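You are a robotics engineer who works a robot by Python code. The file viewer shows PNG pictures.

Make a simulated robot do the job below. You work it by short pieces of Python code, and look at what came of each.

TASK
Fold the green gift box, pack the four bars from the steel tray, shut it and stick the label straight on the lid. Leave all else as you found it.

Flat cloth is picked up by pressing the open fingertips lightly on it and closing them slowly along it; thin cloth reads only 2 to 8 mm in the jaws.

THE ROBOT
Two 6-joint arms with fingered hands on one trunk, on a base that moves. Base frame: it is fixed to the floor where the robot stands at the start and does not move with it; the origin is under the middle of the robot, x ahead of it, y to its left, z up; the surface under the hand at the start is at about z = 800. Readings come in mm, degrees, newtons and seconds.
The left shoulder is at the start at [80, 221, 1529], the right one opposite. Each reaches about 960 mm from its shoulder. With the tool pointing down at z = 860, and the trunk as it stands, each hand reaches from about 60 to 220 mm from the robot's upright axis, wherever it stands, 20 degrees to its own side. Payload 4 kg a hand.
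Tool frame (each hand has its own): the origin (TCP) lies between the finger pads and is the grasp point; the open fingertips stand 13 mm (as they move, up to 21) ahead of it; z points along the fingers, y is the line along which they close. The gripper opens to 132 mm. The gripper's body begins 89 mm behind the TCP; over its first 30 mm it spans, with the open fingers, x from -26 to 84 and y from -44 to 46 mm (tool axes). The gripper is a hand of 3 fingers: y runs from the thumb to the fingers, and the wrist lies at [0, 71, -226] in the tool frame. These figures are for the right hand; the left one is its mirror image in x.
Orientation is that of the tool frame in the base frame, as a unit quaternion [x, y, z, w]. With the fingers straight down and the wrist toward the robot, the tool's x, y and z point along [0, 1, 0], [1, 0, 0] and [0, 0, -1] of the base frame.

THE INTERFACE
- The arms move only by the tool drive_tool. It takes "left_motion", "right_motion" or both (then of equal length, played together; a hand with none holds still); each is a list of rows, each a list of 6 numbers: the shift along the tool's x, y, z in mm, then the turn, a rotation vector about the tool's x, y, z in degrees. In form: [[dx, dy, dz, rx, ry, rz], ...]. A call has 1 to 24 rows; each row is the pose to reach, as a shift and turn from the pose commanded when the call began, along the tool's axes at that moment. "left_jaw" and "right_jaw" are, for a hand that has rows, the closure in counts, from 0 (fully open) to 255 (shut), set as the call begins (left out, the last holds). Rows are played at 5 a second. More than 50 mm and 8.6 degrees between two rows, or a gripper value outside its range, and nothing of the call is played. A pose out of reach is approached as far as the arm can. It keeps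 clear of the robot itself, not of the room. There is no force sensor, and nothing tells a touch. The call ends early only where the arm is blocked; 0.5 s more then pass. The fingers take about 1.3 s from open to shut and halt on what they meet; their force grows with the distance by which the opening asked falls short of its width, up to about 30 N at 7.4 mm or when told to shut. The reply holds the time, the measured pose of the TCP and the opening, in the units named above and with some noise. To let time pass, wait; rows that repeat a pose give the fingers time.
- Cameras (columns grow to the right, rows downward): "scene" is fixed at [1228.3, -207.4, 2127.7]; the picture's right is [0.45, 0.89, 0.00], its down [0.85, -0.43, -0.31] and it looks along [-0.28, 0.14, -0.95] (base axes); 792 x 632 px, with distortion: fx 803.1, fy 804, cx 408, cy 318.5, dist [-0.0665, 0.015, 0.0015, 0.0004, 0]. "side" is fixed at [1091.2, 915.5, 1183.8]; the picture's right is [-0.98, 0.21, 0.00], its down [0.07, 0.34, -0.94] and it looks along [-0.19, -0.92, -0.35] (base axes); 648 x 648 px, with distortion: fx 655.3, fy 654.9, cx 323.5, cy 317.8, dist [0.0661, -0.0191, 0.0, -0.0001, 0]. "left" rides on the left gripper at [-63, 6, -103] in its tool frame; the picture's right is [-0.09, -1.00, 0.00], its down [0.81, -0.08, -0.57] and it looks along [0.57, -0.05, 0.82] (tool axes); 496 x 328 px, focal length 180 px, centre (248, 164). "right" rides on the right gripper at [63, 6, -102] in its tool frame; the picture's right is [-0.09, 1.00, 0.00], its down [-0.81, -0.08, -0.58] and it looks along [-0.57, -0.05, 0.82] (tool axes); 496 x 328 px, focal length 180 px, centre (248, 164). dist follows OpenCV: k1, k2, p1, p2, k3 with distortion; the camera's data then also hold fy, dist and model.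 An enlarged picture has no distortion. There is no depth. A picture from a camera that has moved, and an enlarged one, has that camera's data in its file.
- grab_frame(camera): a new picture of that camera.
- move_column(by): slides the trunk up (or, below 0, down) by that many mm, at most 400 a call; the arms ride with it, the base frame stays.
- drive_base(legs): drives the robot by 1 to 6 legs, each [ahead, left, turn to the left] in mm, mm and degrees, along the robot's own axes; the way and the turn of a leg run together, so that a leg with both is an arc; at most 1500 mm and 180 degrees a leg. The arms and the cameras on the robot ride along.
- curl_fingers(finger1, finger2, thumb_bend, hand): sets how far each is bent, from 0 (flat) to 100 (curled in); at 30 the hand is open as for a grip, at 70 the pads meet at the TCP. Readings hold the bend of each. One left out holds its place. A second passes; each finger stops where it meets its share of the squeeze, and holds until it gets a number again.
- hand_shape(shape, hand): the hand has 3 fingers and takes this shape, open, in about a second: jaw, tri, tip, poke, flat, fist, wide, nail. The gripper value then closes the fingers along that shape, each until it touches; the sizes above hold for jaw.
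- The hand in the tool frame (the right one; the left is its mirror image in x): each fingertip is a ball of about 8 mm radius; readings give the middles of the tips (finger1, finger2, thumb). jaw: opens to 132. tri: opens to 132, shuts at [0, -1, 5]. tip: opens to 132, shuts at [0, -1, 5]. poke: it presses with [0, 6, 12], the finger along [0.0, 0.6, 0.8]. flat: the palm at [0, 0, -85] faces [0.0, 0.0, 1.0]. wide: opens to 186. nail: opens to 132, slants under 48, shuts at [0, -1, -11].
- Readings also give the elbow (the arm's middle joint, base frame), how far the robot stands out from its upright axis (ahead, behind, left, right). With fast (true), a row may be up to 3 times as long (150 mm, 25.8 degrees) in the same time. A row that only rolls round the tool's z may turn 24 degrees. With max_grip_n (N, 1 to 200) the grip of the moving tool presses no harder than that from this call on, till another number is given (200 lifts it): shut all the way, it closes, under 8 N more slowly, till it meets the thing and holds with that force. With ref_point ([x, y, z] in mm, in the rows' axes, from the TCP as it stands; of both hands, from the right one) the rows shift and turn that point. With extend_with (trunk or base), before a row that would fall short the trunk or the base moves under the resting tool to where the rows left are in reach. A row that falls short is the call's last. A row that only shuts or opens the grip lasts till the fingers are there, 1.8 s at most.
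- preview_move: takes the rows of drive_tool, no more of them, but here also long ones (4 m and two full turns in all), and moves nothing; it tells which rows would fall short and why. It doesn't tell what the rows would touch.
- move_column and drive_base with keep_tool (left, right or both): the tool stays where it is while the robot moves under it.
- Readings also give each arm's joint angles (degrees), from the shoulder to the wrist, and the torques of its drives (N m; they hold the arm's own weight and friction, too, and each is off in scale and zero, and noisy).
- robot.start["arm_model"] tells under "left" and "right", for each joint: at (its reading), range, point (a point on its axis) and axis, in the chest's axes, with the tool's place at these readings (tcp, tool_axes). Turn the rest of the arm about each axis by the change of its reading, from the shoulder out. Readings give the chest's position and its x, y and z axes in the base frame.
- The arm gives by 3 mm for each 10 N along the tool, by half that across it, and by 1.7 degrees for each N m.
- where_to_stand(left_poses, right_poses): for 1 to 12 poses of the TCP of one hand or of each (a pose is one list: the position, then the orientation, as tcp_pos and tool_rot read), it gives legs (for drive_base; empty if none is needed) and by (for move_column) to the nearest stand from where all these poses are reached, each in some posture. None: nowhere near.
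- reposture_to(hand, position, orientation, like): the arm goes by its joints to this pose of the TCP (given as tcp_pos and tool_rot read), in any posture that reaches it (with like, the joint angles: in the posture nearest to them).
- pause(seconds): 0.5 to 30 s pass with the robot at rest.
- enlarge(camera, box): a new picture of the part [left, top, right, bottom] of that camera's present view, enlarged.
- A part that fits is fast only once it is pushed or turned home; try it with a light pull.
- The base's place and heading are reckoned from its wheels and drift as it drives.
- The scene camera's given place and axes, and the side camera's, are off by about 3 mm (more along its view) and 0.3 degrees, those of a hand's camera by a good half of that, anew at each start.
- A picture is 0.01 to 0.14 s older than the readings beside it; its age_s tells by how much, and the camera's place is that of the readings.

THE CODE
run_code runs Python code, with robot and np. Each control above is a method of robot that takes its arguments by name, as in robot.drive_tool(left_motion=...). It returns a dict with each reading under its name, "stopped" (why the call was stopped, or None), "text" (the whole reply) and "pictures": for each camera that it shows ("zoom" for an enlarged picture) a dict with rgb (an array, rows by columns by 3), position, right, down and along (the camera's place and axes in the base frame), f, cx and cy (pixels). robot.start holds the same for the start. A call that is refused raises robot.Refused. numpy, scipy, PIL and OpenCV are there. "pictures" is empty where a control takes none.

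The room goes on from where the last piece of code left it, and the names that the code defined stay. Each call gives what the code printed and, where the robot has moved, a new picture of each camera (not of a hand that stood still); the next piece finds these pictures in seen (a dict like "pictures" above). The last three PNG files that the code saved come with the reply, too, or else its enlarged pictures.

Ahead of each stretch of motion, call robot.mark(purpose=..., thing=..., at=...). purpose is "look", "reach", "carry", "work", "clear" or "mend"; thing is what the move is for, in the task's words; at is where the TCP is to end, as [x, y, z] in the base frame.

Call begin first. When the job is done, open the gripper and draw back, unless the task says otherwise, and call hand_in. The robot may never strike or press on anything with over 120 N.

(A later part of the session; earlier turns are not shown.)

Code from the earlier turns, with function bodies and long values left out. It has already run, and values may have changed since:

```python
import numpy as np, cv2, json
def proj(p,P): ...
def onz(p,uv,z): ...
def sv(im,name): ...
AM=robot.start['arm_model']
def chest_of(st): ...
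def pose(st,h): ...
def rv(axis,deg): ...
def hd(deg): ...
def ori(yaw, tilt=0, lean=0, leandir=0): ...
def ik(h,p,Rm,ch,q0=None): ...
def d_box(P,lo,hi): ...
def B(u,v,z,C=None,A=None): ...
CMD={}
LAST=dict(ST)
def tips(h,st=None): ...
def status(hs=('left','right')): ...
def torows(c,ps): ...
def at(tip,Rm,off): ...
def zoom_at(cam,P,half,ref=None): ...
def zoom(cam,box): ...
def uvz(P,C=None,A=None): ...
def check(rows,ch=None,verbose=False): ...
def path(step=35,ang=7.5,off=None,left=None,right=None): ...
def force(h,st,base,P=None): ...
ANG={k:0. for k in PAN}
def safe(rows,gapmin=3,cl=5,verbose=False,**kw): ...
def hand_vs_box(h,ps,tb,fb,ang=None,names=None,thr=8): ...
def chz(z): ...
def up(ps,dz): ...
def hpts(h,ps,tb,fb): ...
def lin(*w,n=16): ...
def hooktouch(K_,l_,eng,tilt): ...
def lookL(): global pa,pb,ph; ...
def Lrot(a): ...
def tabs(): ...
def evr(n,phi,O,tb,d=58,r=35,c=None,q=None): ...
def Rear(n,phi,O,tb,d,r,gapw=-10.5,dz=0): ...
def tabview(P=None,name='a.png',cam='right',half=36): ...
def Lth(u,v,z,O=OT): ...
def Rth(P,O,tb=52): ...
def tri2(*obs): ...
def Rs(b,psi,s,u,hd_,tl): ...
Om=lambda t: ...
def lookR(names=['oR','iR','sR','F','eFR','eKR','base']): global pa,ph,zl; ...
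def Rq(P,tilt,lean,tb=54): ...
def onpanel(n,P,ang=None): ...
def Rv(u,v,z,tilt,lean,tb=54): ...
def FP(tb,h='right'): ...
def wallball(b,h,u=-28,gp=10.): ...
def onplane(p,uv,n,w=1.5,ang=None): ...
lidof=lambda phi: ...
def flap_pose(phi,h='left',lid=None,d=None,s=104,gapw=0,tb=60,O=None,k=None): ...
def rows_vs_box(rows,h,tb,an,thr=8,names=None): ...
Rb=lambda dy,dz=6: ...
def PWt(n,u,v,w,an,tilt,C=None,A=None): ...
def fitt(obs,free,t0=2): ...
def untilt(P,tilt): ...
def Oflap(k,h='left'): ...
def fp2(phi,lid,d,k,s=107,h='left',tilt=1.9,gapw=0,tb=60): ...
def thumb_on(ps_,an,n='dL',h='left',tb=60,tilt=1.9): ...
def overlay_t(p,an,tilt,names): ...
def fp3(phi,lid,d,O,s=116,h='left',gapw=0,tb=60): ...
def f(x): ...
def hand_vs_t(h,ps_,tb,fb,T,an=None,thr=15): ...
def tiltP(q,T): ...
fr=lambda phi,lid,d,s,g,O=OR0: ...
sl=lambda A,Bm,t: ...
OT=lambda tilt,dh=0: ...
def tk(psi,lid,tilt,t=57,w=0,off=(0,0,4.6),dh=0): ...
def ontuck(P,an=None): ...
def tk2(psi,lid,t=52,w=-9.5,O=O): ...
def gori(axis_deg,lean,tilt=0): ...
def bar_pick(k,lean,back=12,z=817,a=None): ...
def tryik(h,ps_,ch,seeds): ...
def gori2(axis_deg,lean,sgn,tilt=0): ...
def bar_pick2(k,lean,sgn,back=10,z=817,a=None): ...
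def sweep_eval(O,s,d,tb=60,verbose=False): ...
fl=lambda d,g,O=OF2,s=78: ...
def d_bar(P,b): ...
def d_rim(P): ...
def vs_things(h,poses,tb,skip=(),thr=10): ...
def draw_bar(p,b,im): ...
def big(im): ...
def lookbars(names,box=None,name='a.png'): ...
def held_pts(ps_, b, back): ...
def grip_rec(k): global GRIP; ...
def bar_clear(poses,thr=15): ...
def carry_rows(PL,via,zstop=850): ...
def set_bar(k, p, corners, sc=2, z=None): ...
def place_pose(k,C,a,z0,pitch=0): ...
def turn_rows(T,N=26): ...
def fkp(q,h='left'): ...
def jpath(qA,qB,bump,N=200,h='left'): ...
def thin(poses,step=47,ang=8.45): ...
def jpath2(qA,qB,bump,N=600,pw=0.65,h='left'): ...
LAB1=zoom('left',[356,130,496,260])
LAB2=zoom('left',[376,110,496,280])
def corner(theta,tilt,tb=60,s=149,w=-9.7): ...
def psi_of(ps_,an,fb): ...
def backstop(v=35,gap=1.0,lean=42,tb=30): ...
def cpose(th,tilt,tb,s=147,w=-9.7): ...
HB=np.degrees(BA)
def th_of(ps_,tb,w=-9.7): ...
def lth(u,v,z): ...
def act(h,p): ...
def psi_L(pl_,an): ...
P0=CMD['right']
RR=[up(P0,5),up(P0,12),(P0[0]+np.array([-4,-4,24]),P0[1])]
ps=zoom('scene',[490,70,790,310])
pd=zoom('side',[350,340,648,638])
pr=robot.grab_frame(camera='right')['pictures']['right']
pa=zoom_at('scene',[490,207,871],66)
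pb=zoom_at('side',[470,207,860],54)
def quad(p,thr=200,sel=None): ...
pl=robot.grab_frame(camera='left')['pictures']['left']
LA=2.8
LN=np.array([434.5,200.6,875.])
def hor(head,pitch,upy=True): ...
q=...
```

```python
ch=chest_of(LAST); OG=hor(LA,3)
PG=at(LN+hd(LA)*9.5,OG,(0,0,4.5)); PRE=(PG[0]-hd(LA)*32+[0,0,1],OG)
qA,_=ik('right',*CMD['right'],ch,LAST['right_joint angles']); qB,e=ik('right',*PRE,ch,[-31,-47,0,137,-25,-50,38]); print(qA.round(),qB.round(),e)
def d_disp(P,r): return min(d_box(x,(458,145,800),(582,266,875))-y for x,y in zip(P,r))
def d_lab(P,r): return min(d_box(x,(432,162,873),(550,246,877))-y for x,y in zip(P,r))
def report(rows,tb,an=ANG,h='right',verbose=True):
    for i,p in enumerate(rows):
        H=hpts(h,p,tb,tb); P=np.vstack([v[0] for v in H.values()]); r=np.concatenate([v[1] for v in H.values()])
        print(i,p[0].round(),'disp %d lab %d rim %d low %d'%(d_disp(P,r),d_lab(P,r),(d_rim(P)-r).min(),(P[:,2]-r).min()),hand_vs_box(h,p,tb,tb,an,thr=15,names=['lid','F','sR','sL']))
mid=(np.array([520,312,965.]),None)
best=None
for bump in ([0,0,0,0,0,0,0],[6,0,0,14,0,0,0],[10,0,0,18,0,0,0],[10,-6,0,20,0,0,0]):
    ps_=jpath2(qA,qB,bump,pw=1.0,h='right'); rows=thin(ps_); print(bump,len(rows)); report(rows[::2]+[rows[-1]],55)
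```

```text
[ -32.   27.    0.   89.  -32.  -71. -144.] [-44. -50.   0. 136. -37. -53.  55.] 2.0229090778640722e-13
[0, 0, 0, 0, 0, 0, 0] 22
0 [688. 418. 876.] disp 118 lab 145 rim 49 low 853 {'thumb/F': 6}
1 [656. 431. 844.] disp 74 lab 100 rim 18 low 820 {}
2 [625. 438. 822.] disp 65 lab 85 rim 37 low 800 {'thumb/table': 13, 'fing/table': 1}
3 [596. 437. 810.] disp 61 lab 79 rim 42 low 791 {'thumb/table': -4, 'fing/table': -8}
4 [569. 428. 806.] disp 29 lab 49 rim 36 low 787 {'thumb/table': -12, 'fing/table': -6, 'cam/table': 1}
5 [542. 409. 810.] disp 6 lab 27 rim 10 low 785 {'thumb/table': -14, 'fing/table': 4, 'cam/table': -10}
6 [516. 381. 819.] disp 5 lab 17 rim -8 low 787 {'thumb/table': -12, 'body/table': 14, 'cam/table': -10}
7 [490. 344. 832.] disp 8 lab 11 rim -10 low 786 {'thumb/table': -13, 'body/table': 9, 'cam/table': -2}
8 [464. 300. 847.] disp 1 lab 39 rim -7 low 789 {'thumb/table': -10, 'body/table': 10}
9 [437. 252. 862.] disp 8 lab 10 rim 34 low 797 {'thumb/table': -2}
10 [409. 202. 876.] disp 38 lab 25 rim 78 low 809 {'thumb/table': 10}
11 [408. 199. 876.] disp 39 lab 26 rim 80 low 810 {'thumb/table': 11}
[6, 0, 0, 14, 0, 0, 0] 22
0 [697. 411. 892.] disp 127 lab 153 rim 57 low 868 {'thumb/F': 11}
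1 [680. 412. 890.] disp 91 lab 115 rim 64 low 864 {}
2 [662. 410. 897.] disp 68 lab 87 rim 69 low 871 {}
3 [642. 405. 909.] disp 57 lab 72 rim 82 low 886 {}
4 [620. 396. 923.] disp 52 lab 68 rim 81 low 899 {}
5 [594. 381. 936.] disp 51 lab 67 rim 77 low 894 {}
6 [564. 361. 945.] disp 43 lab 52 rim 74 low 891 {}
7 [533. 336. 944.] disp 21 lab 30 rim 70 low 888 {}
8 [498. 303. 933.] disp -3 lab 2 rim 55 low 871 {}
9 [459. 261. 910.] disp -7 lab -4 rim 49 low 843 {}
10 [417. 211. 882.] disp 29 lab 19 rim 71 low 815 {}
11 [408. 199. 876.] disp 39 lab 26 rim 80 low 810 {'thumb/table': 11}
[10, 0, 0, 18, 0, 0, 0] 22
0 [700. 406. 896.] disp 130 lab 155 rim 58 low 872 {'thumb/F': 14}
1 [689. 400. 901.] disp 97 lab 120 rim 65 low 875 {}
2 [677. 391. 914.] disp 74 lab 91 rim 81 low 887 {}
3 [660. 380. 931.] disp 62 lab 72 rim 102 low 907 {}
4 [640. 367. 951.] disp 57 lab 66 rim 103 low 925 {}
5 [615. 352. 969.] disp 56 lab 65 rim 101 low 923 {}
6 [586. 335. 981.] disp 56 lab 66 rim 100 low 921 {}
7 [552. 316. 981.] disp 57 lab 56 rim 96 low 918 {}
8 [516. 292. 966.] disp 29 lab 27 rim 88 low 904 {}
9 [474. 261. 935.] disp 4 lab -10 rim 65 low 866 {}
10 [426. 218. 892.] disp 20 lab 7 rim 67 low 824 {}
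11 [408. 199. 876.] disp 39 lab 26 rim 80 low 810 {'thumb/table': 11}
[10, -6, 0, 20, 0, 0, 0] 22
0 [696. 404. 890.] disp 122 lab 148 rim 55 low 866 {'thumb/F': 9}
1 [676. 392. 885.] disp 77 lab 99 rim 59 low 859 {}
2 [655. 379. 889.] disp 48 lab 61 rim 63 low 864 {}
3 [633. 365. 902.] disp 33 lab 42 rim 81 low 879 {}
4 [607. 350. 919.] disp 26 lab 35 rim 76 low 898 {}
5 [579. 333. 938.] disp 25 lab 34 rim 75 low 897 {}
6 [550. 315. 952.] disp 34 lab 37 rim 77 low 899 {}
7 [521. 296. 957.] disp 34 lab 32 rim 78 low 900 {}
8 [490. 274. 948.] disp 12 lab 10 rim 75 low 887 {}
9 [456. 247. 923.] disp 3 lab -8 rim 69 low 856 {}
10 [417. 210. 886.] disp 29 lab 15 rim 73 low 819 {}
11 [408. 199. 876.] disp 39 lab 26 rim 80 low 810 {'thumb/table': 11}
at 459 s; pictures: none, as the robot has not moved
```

```python
from scipy.interpolate import CubicSpline
PRE=(PG[0]-hd(LA)*27+[0,0,1],OG); qB,e=ik('right',*PRE,ch,[-31,-47,0,137,-25,-50,38]); print(qB.round())
ps_=jpath2(qA,qB,[8,0,0,16,0,0,0],pw=1.0,h='right'); N=len(ps_)-1
tt=[0,.15,.4,.62,.8,.93,1]; WP=np.array([CMD['right'][0],[675,392,925],[575,345,958],[470,300,952],[415,248,918],[406,208,886],PRE[0]])
sp=CubicSpline(tt,WP,bc_type='natural')
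dense=[(sp(i/N),p[1]) for i,p in enumerate(ps_)]; dense[-1]=PRE
rowsR=thin(dense); print(len(rowsR)); report(rowsR,55)
W=check({'right':rowsR},verbose=True)
print(robot.preview_move(right_motion=torows(CMD['right'],rowsR+[PG]))['text'])
```

```text
[-42. -49.   0. 136. -36. -52.  53.]
22
0 [699. 405. 904.] disp 135 lab 159 rim 66 low 880 {}
1 [692. 401. 911.] disp 121 lab 143 rim 74 low 886 {}
2 [684. 397. 919.] disp 109 lab 128 rim 83 low 892 {}
3 [674. 392. 926.] disp 97 lab 113 rim 94 low 899 {}
4 [662. 385. 933.] disp 88 lab 98 rim 105 low 906 {}
5 [648. 378. 939.] disp 80 lab 86 rim 113 low 914 {}
6 [633. 370. 945.] disp 72 lab 77 rim 121 low 921 {}
7 [615. 362. 950.] disp 64 lab 69 rim 115 low 929 {}
8 [595. 353. 955.] disp 57 lab 61 rim 108 low 930 {}
9 [574. 345. 958.] disp 49 lab 54 rim 101 low 922 {}
10 [552. 336. 960.] disp 44 lab 48 rim 93 low 915 {}
11 [529. 327. 960.] disp 50 lab 45 rim 86 low 908 {}
12 [506. 318. 959.] disp 51 lab 49 rim 80 low 901 {}
13 [484. 307. 955.] disp 39 lab 37 rim 74 low 895 {}
14 [463. 296. 950.] disp 28 lab 23 rim 73 low 889 {}
15 [444. 282. 942.] disp 28 lab 12 rim 77 low 883 {}
16 [428. 266. 931.] disp 24 lab 10 rim 76 low 869 {}
17 [415. 249. 918.] disp 27 lab 4 rim 73 low 853 {}
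18 [408. 229. 904.] disp 34 lab 8 rim 73 low 836 {}
19 [405. 212. 890.] disp 38 lab 18 rim 78 low 821 {}
20 [409. 202. 880.] disp 37 lab 24 rim 81 low 813 {'thumb/table': 14}
21 [413. 200. 876.] disp 34 lab 24 rim 79 low 810 {'thumb/table': 11}
 0 | r e 0.0 dq  6 [ -32   25   94  -32  -72 -138] [182, 94, 93, 180] gap 57
 1 | r e 0.0 dq  7 [ -31   22   99  -32  -72 -131] [180, 95, 89, 186] gap 75
 2 | r e 0.0 dq  7 [ -30   19  103  -31  -72 -124] [181, 98, 87, 193] gap 84
 3 | r e 0.0 dq  7 [ -29   16  108  -31  -72 -117] [184, 99, 88, 201] gap 87
 4 | r e 0.0 dq  8 [ -29   12  113  -31  -72 -110] [189, 90, 94, 209] gap 92
 5 | r e 0.0 dq  8 [ -28    8  117  -31  -71 -102] [188, 82, 105, 218] gap 100
 6 | r e 0.0 dq  8 [-28   4 121 -31 -70 -94] [169, 74, 118, 227] gap 110
 7 | r e 0.0 dq  9 [-28  -1 125 -32 -69 -85] [151, 67, 111, 236] gap 122
 8 | r e 0.0 dq  9 [-28  -6 129 -32 -67 -76] [138, 59, 104, 246] gap 135
 9 | r e 0.0 dq 10 [-29 -11 132 -33 -65 -66] [129, 52, 97, 255] gap 150
10 | r e 0.0 dq 11 [-30 -17 135 -35 -63 -55] [125, 45, 90, 264] gap 168
11 | r e 0.0 dq 12 [-31 -22 137 -37 -61 -44] [126, 38, 83, 273] gap 188
12 | r e 0.0 dq 12 [-34 -28 139 -39 -59 -31] [131, 36, 76, 281] gap 209
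13 | r e 0.0 dq 13 [-36 -33 139 -42 -58 -18] [137, 44, 70, 290] gap 231
14 | r e 0.0 dq 14 [-40 -38 140 -45 -57  -4] [141, 46, 64, 295] gap 245
15 | r e 0.0 dq 14 [-43 -42 139 -47 -57  10] [144, 51, 59, 296] gap 242
16 | r e 0.0 dq 13 [-47 -45 139 -49 -57  23] [146, 60, 52, 300] gap 242
17 | r e 0.0 dq 12 [-49 -48 138 -49 -56  35] [146, 71, 41, 307] gap 247
18 | r e 0.0 dq  9 [-48 -50 137 -47 -54  44] [142, 65, 34, 316] gap 255
19 | r e 0.0 dq  5 [-45 -51 136 -43 -51  48] [138, 58, 28, 323] gap 262
20 | r e 0.0 dq  5 [-42 -51 136 -38 -51  51] [132, 49, 24, 323] gap 263
21 | r e 0.0 dq  3 [-42 -49 136 -36 -52  53] [126, 43, 21, 320] gap 262
rows 22 {'err': 0, 'gap': 57, 'dq': 13, 'stand': 125, 'disp': 36, 'table': 21, 'basket': 180}
every row is in reach
right fingertips at the last pose, as now bent (base frame): [[447.0, 213.0, 929.0], [448.0, 189.0, 930.0], [440.0, 201.0, 819.0]]
at 459 s; pictures: scene, side
```

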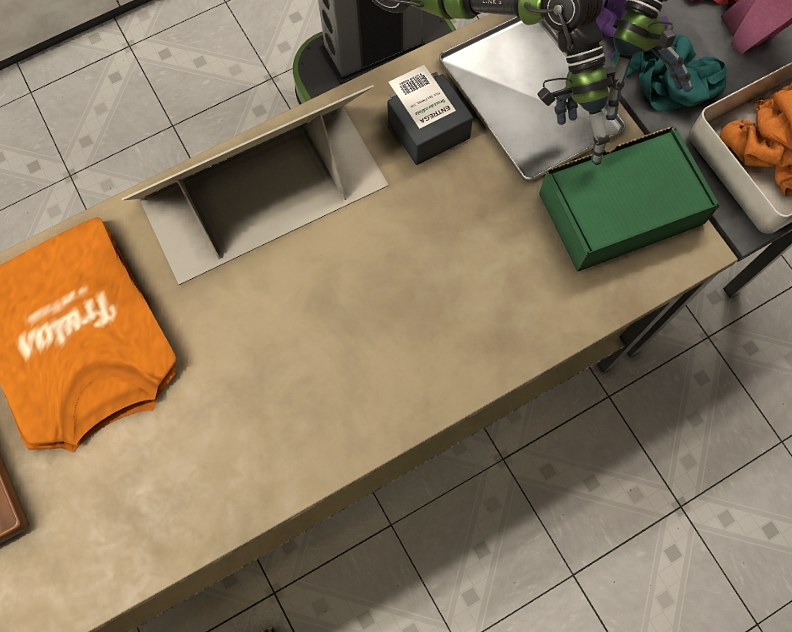

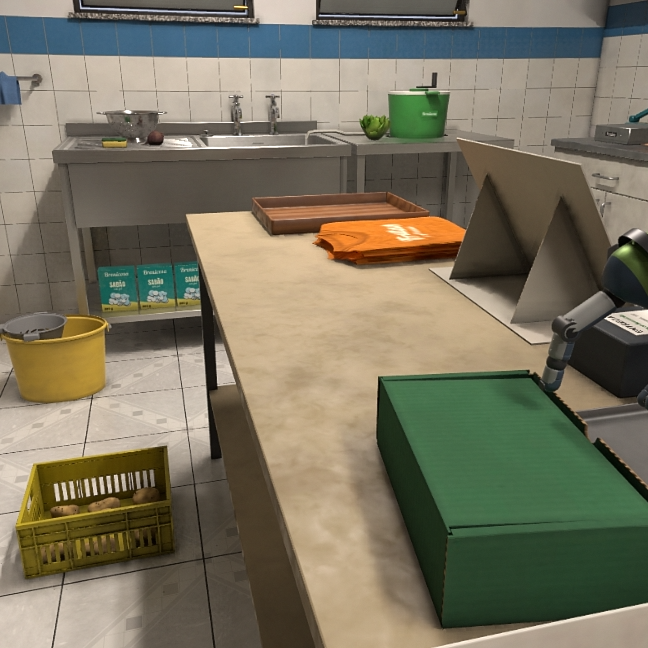

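```python
PRE=(PG[0]-hd(LA)*29+[0,0,1.5],OG)
WP=np.array([CMD['right'][0],[675,392,925],[575,345,958],[466,303,954],[406,252,921],[402,210,887],PRE[0]])
sp=CubicSpline(tt,WP,bc_type='natural')
dense=[(sp(i/N),p[1]) for i,p in enumerate(ps_)]; dense[-1]=PRE
rowsR=thin(dense); report(rowsR[13:],61)
m=min(d_lab(*[np.concatenate([v[k] for v in hpts('right',p,61,61).values()]) for k in (0,1)]) for p in rowsR); assert m>8,m
t=robot.preview_move(right_motion=torows(CMD['right'],rowsR))['text']; assert 'every row' in t,t
robot.mark(purpose='reach',thing='label',at=PG[0].round().tolist())
r=safe({'right':rowsR},right_jaw=193)
status()
pa=zoom_at('scene',[470,207,871],66); sv(np.asarray(pa['rgb']).astype(np.uint8),'a.png')
pr=robot.grab_frame(camera='right')['pictures']['right']; sv(big(pr['rgb']),'b.png')
pz=zoom('right',[170,80,330,186]); sv(big(pz['rgb']),'c.png')
```

```text
0 [481. 310. 957.] disp 41 lab 39 rim 76 low 897 {}
1 [458. 299. 952.] disp 32 lab 27 rim 77 low 891 {}
2 [437. 286. 945.] disp 38 lab 18 rim 83 low 886 {}
3 [419. 271. 935.] disp 40 lab 23 rim 75 low 875 {}
4 [406. 253. 921.] disp 42 lab 20 rim 72 low 858 {}
5 [400. 233. 906.] disp 43 lab 17 rim 74 low 840 {}
6 [401. 215. 891.] disp 44 lab 18 rim 78 low 825 {}
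7 [406. 203. 881.] disp 39 lab 19 rim 81 low 815 {}
8 [411. 199. 877.] disp 36 lab 17 rim 79 low 812 {'thumb/table': 13}
rows 22 {'err': 0, 'gap': 57, 'dq': 14, 'stand': 126, 'disp': 38, 'table': 23, 'basket': 180}
l tcp [699.3 548.2 916.7] off [-3.3 -0.8  2.7] [ 0.  -0.2 -0.2] w 132.0 q [  6  12 111  45 -87  78] {'stand': 415, 'disp': 262, 'table': 88, 'basket': 47}
   tips [[713.7, 621.9, 920.9], [696.2, 622.6, 904.7], [699.8, 474.0, 914.3]] bend [30.0, 30.0, 25.0] tq [0.15, 6.64, -3.89, 5.16, 0.82, 0.99, -0.38]
r tcp [411.5 198.3 877. ] off [ 1.  -1.1  0.3] [-0.   0.4  0.2] w 33.3 q [-42 -50 135 -35 -52  52] {'stand': 126, 'disp': 42, 'table': 20, 'basket': 321}
   tips [[417.0, 210.9, 900.7], [418.2, 186.2, 901.0], [413.8, 198.8, 852.1]] bend [60.0, 60.0, 60.0] tq [0.91, -8.02, 1.52, 4.52, -0.62, 0.92, 0.01]
chest [51.9, 355.9, 1293.5] t 464.6 gap 263
at 465 s; pictures: scene, right, side, a.png, b.png, c.png
```

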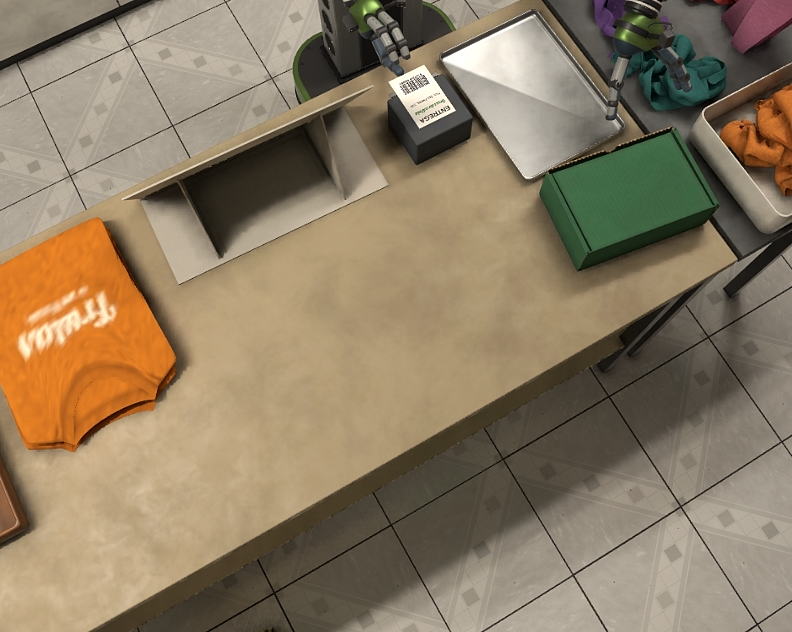

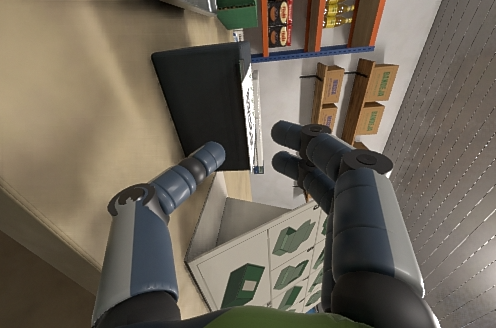

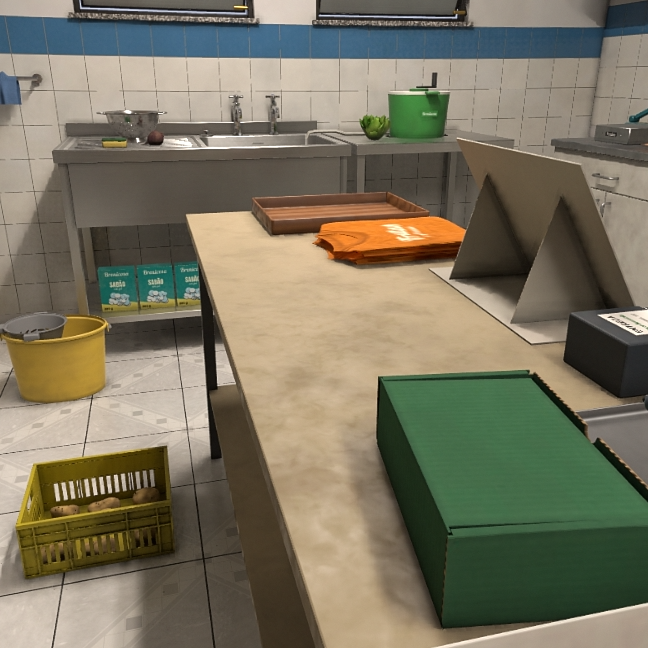

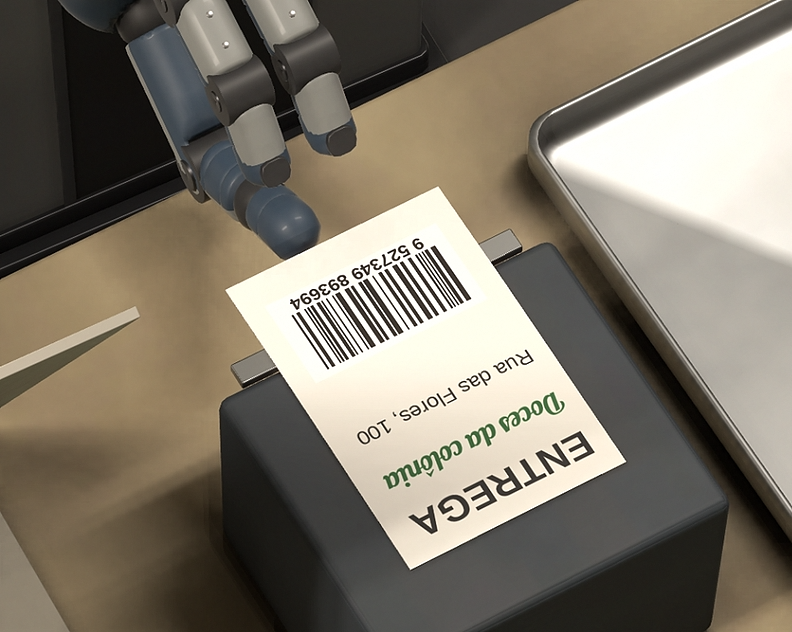

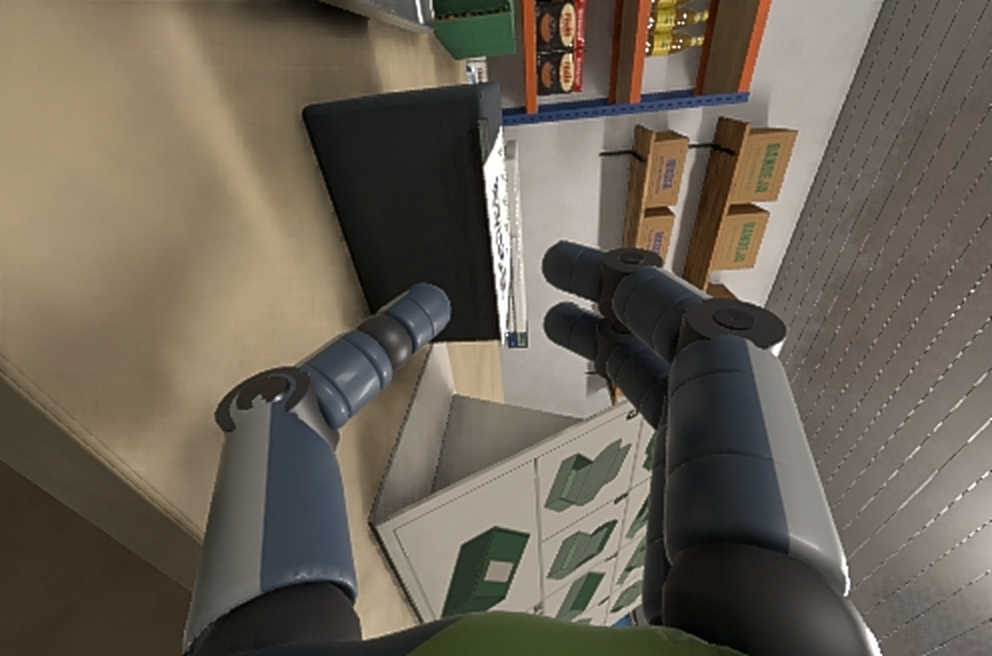

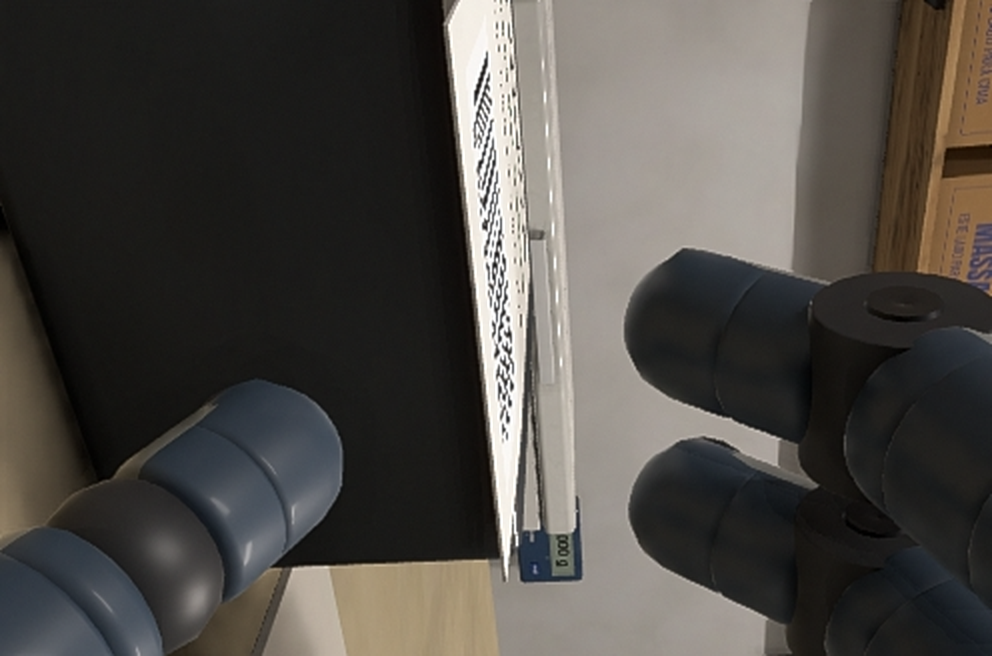

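```python
q,_=quad(pa); print(q.tolist())
sc=np.asarray(pz['rgb']).shape[1]/992
cL=tri2((pa,(439,186.5)),(pz,np.array([447,27])*sc)); cR=tri2((pa,(225.5,289.5)),(pz,np.array([505,580])*sc)); print(cL,cR)
T=tips('right'); print(proj(pa,T).round(),(proj(pz,T)/sc).round())
pzs=zoom('right',[185,225,330,321]); sv(np.rot90(big(pzs['rgb'])),'a.png')
pzl=zoom('right',[205,45,295,105]); sv(big(pzl['rgb']),'b.png')
```

```text
[[438, 187], [226, 289], [410, 569], [625, 461]]
(array([433.2, 238. , 874.8]), [[-2.6, 0.8], [0.5, -4.1]]) (array([436.5, 162.9, 874.6]), [[0.1, -0.1], [0.0, 0.4]])
[[335. 129.]
 [265. 163.]
 [297. 233.]] [[710. 303.]
 [708. 500.]
 [269. 445.]]
at 465 s; pictures: a.png, b.png
```

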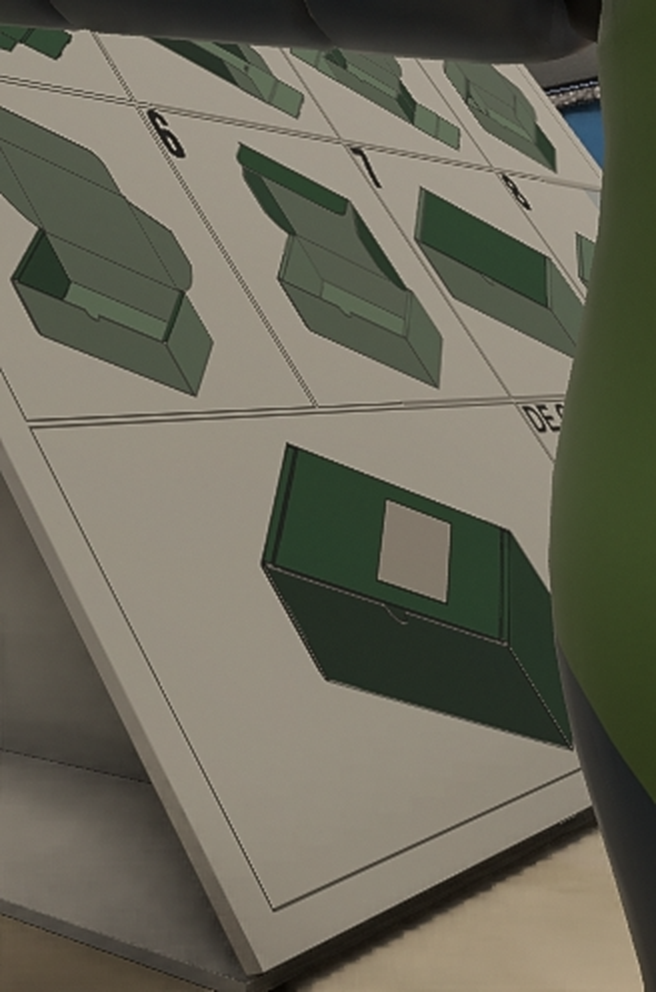

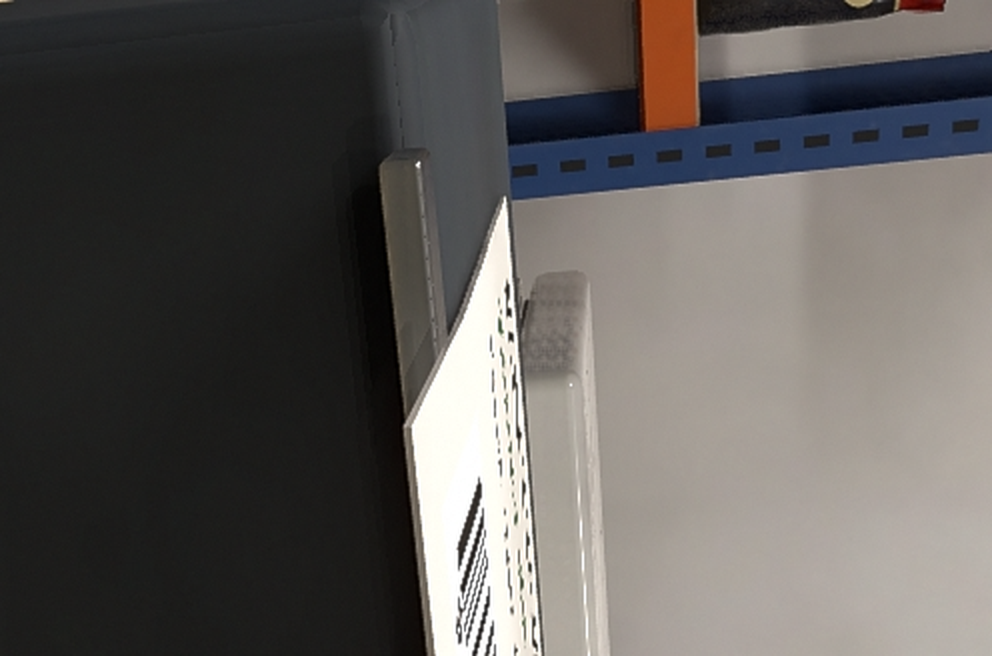

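```python
LN=np.array([434.9,200.5,874.7]); off=pose(LAST,'right')[0]-CMD['right'][0]
PG=at(LN+hd(LA)*10.5-off*0.7,OG,(0,0,4.5))
rows=path(12,7,right=[PG])['right']
robot.mark(purpose='reach',thing='label',at=PG[0].round().tolist())
r=safe({'right':rows}); print(tips('right').round(1).tolist())
r=safe({'right':[PG]},right_jaw=255,max_grip_n=7.5)
status(('right',))
pa=zoom_at('scene',[470,207,871],66); sv(np.asarray(pa['rgb']).astype(np.uint8),'a.png')
pr=robot.grab_frame(camera='right')['pictures']['right']; sv(big(pr['rgb']),'b.png')
pz=zoom('right',[150,60,350,192]); sv(big(pz['rgb']),'c.png')
```

```text
rows 3 {'err': 0, 'gap': 263, 'dq': 4, 'stand': 113, 'disp': 25, 'table': 4, 'basket': 317}
 0 | r e 0.0 dq  5 [-38 -48 136 -33 -51  48] [122, 38, 15, 319] gap 263
 1 | r e 0.0 dq  4 [-35 -47 135 -30 -51  44] [117, 31, 9, 318] gap 265
 2 | r e 0.0 dq  4 [-32 -45 135 -28 -50  40] [113, 25, 4, 317] gap 267
rows 3 {'err': 0, 'gap': 263, 'dq': 4, 'stand': 113, 'disp': 25, 'table': 4, 'basket': 317}
Traceback (most recent call last):
  File "code312", line 5, in <module>
    r=safe({'right':rows}); print(tips('right').round(1).tolist())
  File "code40", line 6, in safe
    raise RuntimeError('NOT PLAYED')
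RuntimeError: NOT PLAYED
at 465 s; pictures: none, as the robot has not moved
```

```python
report(rows,60)
assert all(hand_vs_box('right',p,60,60,ANG,thr=7,names=['lid'])=={} for p in rows)
r=safe({'right':rows},cl=0); print(tips('right').round(1).tolist())
r=safe({'right':[PG]},cl=0,right_jaw=255,max_grip_n=7.5)
status(('right',))
pa=zoom_at('scene',[470,207,871],66); sv(np.asarray(pa['rgb']).astype(np.uint8),'a.png')
pr=robot.grab_frame(camera='right')['pictures']['right']; sv(big(pr['rgb']),'b.png')
pz=zoom('right',[150,60,350,192]); sv(big(pz['rgb']),'c.png')
```

```text
0 [420. 200. 876.] disp 26 lab 14 rim 77 low 810 {'thumb/table': 11}
1 [430. 201. 875.] disp 16 lab 13 rim 69 low 810 {'thumb/table': 11}
2 [440. 202. 875.] disp 6 lab 13 rim 63 low 809 {'thumb/table': 10}
rows 3 {'err': 0, 'gap': 263, 'dq': 4, 'stand': 113, 'disp': 25, 'table': 4, 'basket': 317}
[[446.6, 214.9, 899.3], [447.8, 190.2, 899.6], [443.6, 202.8, 850.7]]
rows 1 {'err': 0, 'gap': 267, 'dq': 0, 'stand': 113, 'disp': 25, 'table': 4, 'basket': 317}
r tcp [441.4 202.1 875.8] off [1.2 0.5 1. ] [0.  0.2 0.2] w 0.0 q [-32 -45 134 -27 -49  39] {'stand': 112, 'disp': 23, 'table': 1, 'basket': 317}
   tips [[445.9, 214.7, 881.7], [446.2, 190.3, 881.6], [445.3, 202.3, 867.5]] bend [71.0, 71.0, 71.0] tq [0.73, -7.06, 1.6, 4.25, -0.37, 0.97, 0.01]
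chest [52.1, 356.1, 1293.5] t 467.6 gap
at 468 s; pictures: scene, right, side, a.png, b.png, c.png
```

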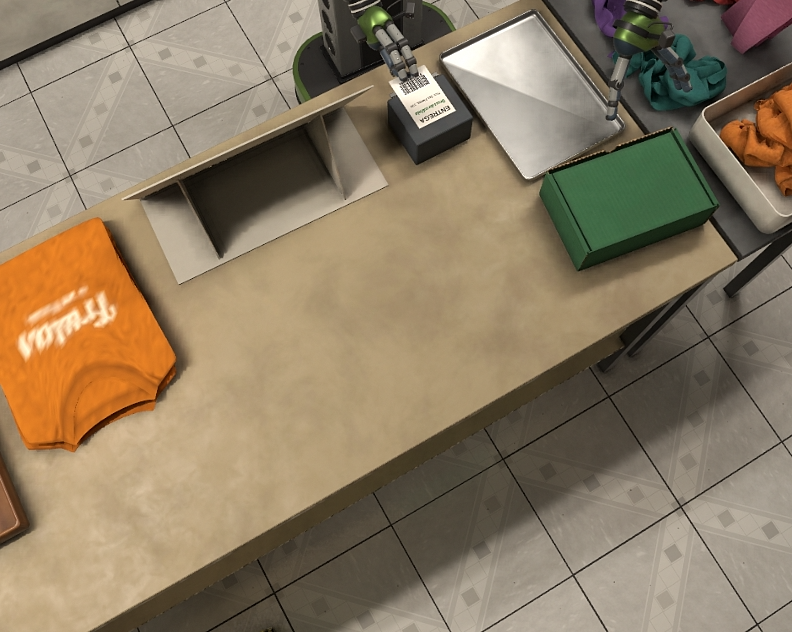

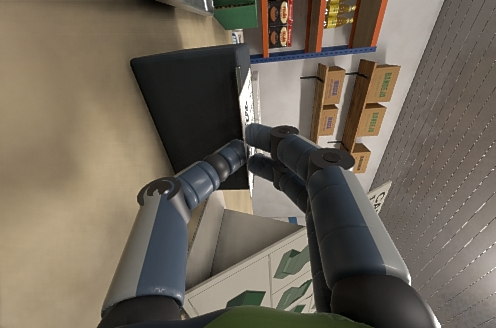

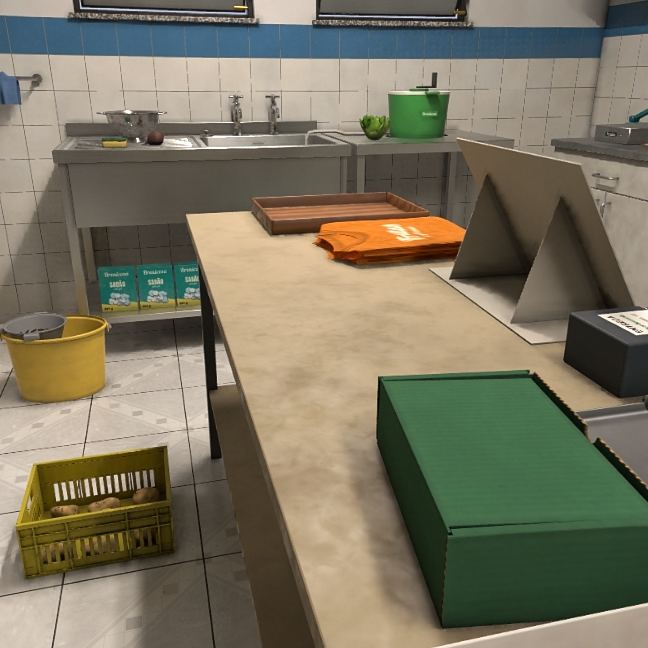

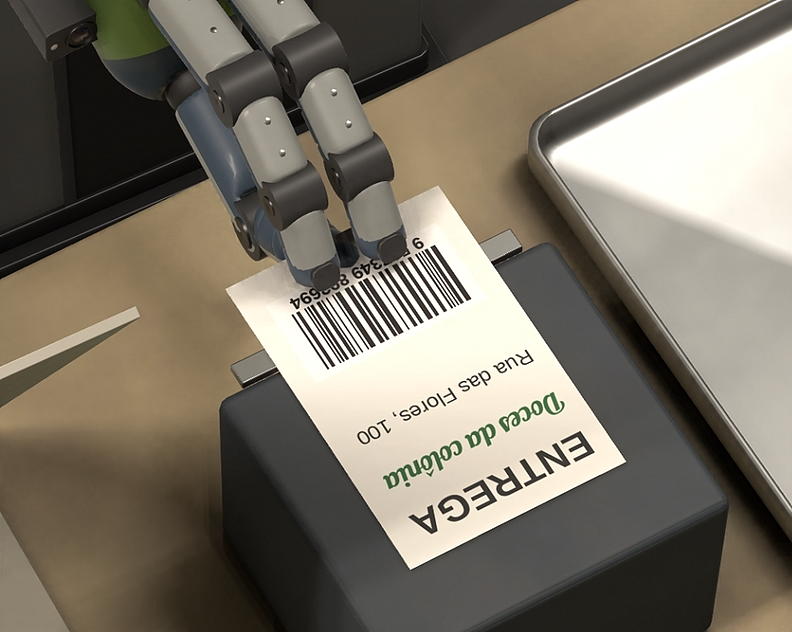

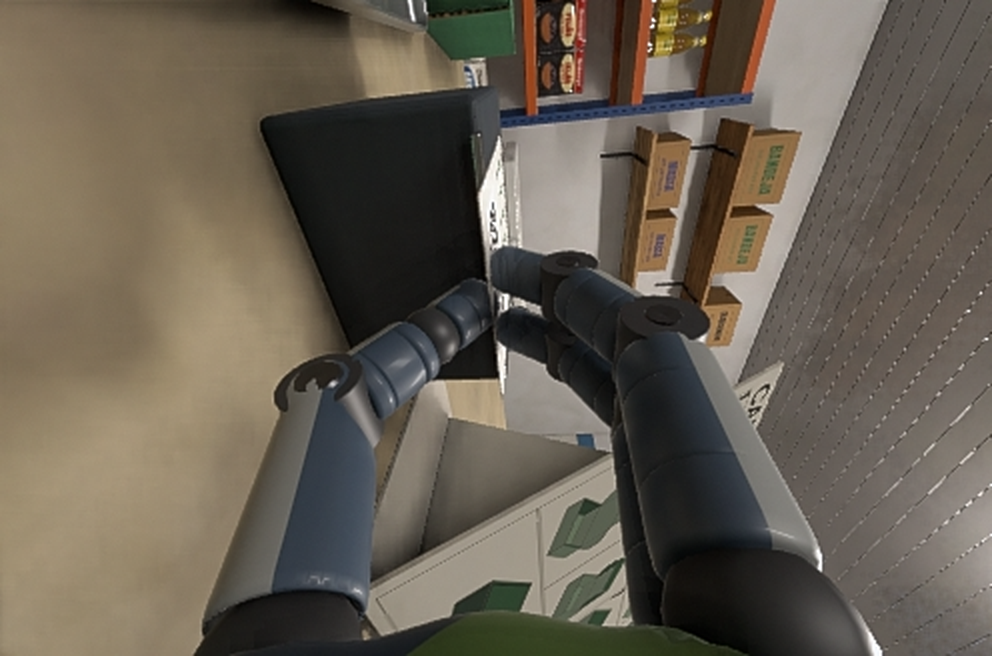

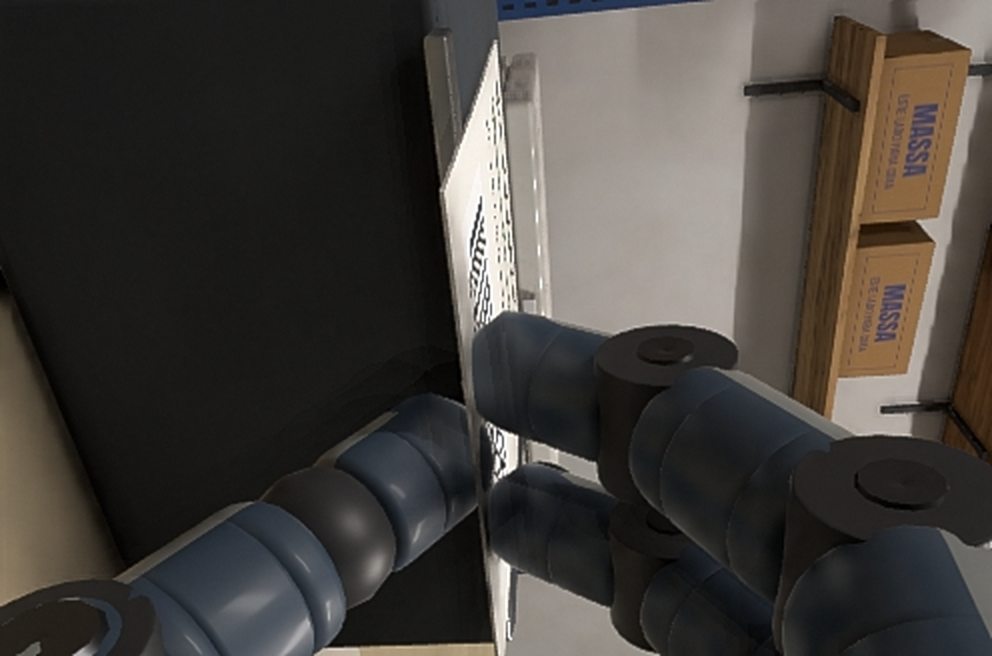

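```python
FE=LN+hd(LA)*114; axis=hd(LA+90)
def about(ps_,P,ax,deg): Rm=rv(ax,deg); return (P+Rm@(ps_[0]-P),Rm@ps_[1])
G0=CMD['right']; st0=dict(LAST)
rows=[about(G0,FE,axis,a) for a in (1.5,3.5,6,9)]; print([r_[0].round(1).tolist() for r_ in rows])
robot.mark(purpose='work',thing='label',at=rows[-1][0].round().tolist())
r=safe({'right':rows},cl=0)
status(('right',)); print(force('right',LAST,st0['right_joint torques'])[0])
pa=zoom_at('scene',[470,207,871],66); sv(np.asarray(pa['rgb']).astype(np.uint8),'a.png')
pb=zoom_at('side',[470,207,860],54); sv(np.asarray(pb['rgb']).astype(np.uint8),'b.png')
pz=zoom('right',[150,40,350,172]); sv(big(pz['rgb']),'c.png')
```

```text
[[440.3, 201.6, 877.6], [440.4, 201.6, 881.4], [440.8, 201.6, 886.1], [441.6, 201.6, 891.7]]
rows 4 {'err': 0, 'gap': 265, 'dq': 5, 'stand': 113, 'disp': 29, 'table': 9, 'basket': 318}
r tcp [439.4 201.6 892.4] off [-2.2 -0.   0.7] [-0.1 -0.   0.1] w 0.0 q [-28 -43 142 -17 -65  28] {'stand': 117, 'disp': 44, 'table': 35, 'basket': 319}
   tips [[443.8, 213.7, 895.1], [444.7, 190.1, 898.3], [442.0, 201.7, 883.6]] bend [71.0, 71.0, 71.0] tq [-0.08, -5.27, 1.62, 4.89, -0.45, 0.93, 0.12]
chest [52.0, 356.4, 1293.5] t 468.9 gap 
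[-0.3 -0.7  0.7]
at 469 s; pictures: scene, right, side, a.png, b.png, c.png
```

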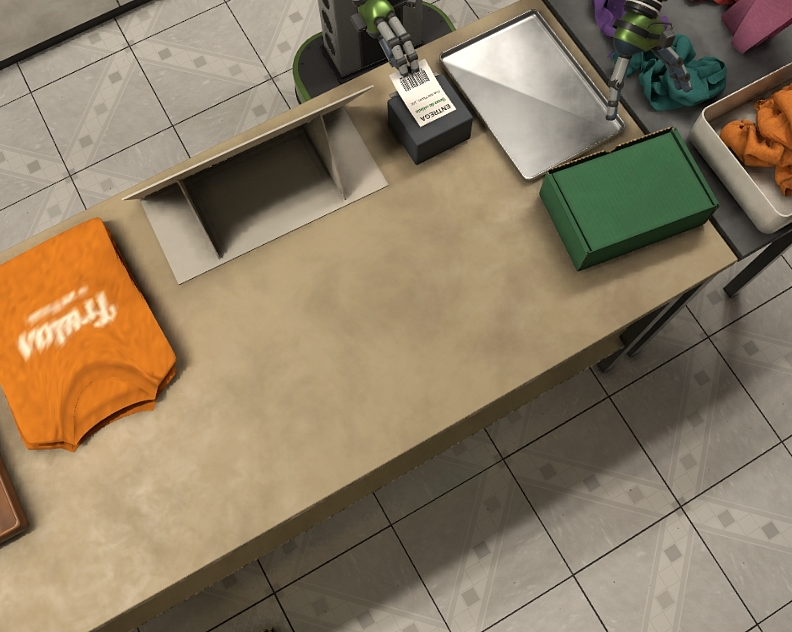

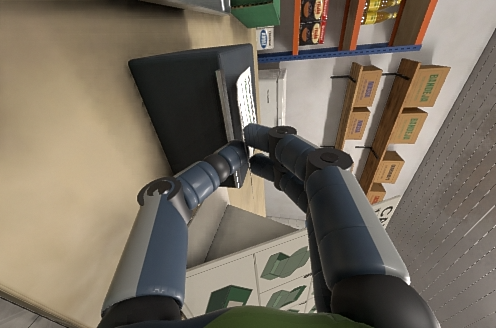

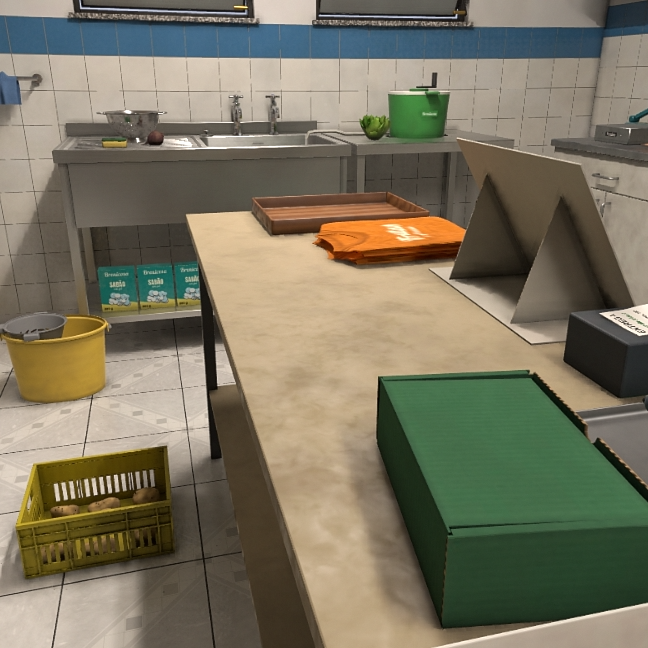

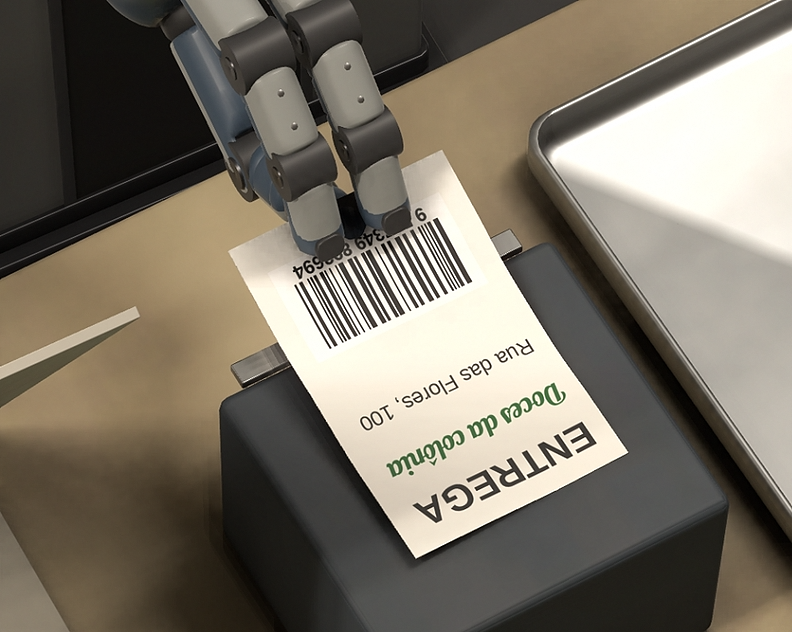

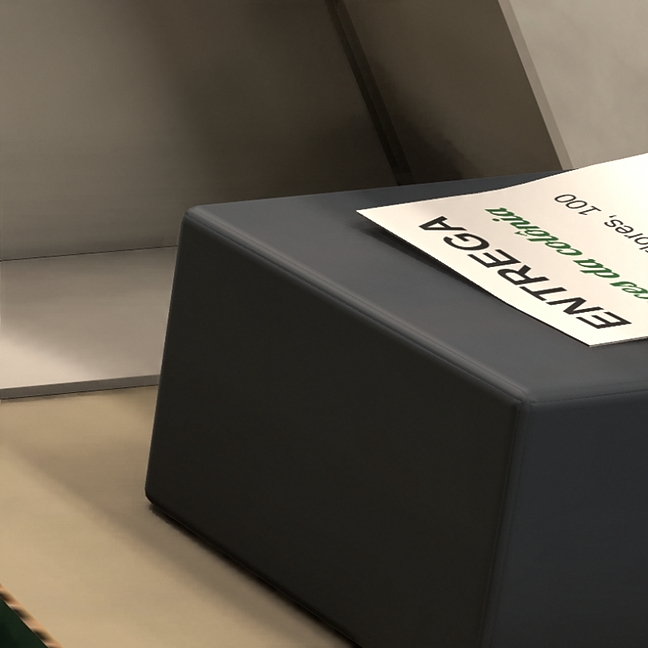

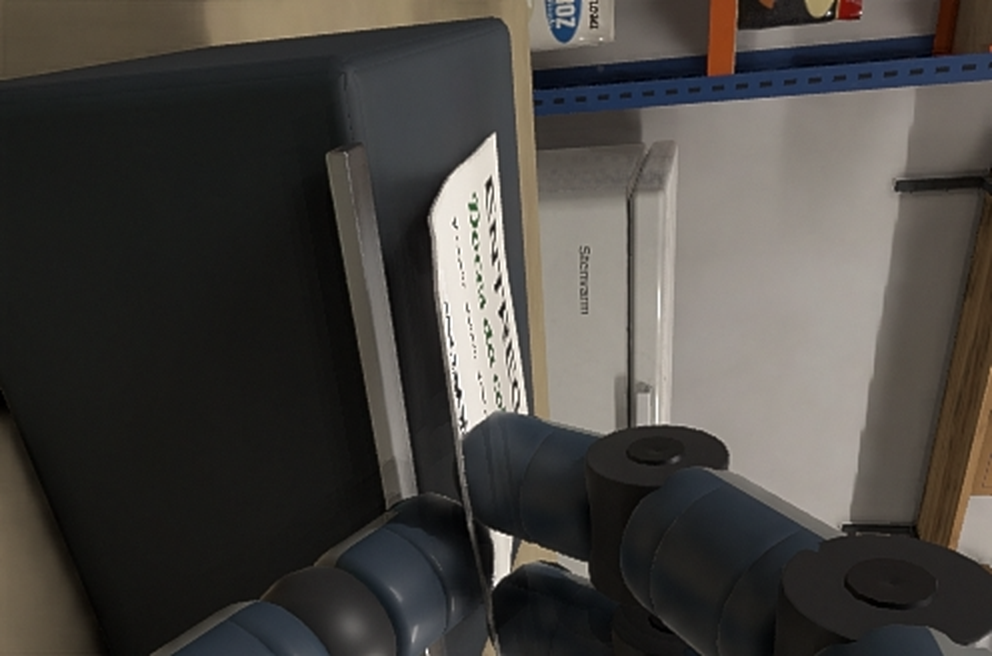

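```python
rows=[(np.array([445,201.8,900.]),hor(LA,10.5)),(np.array([450,202.5,909.]),hor(LA,9)),(np.array([457,204,919.]),hor(LA,7)),(np.array([466,208,929.]),hor(LA,5))]
check({'right':rows},verbose=True)
robot.mark(purpose='work',thing='label',at=rows[-1][0].round().tolist())
r=safe({'right':rows},cl=0)
status(('right',))
pa=zoom_at('scene',[510,207,900],66); sv(np.asarray(pa['rgb']).astype(np.uint8),'a.png')
pb=zoom_at('side',[470,207,890],54); sv(np.asarray(pb['rgb']).astype(np.uint8),'b.png')
pz=zoom('right',[130,30,370,189]); sv(big(pz['rgb']),'c.png')
```

```text
0 | r e 0.0 dq  1 [-28 -42 143 -17 -65  27] [116, 53, 42, 321] gap 266
 1 | r e 0.0 dq  1 [-27 -42 143 -18 -64  27] [117, 53, 48, 321] gap 266
 2 | r e 0.0 dq  1 [-27 -41 143 -18 -63  27] [118, 49, 54, 321] gap 267
 3 | r e 0.0 dq  1 [-27 -40 143 -20 -63  27] [120, 44, 60, 318] gap 266
rows 4 {'err': 0, 'gap': 266, 'dq': 1, 'stand': 116, 'disp': 44, 'table': 42, 'basket': 318}
rows 4 {'err': 0, 'gap': 266, 'dq': 1, 'stand': 116, 'disp': 44, 'table': 42, 'basket': 318}
r tcp [465.9 209.2 929. ] off [-0.1  1.2  0. ] [0.1 0.2 0.1] w 0.0 q [-28 -40 142 -20 -62  28] {'stand': 121, 'disp': 43, 'table': 56, 'basket': 317}
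   tips [[469.9, 221.3, 932.3], [470.5, 197.6, 935.3], [469.5, 209.4, 920.5]] bend [71.0, 71.0, 71.0] tq [-0.06, -5.3, 1.85, 4.88, -0.58, 1.22, 0.12]
chest [52.2, 356.3, 1293.5] t 470.2 gap
at 470 s; pictures: scene, right, side, a.png, b.png, c.png
```

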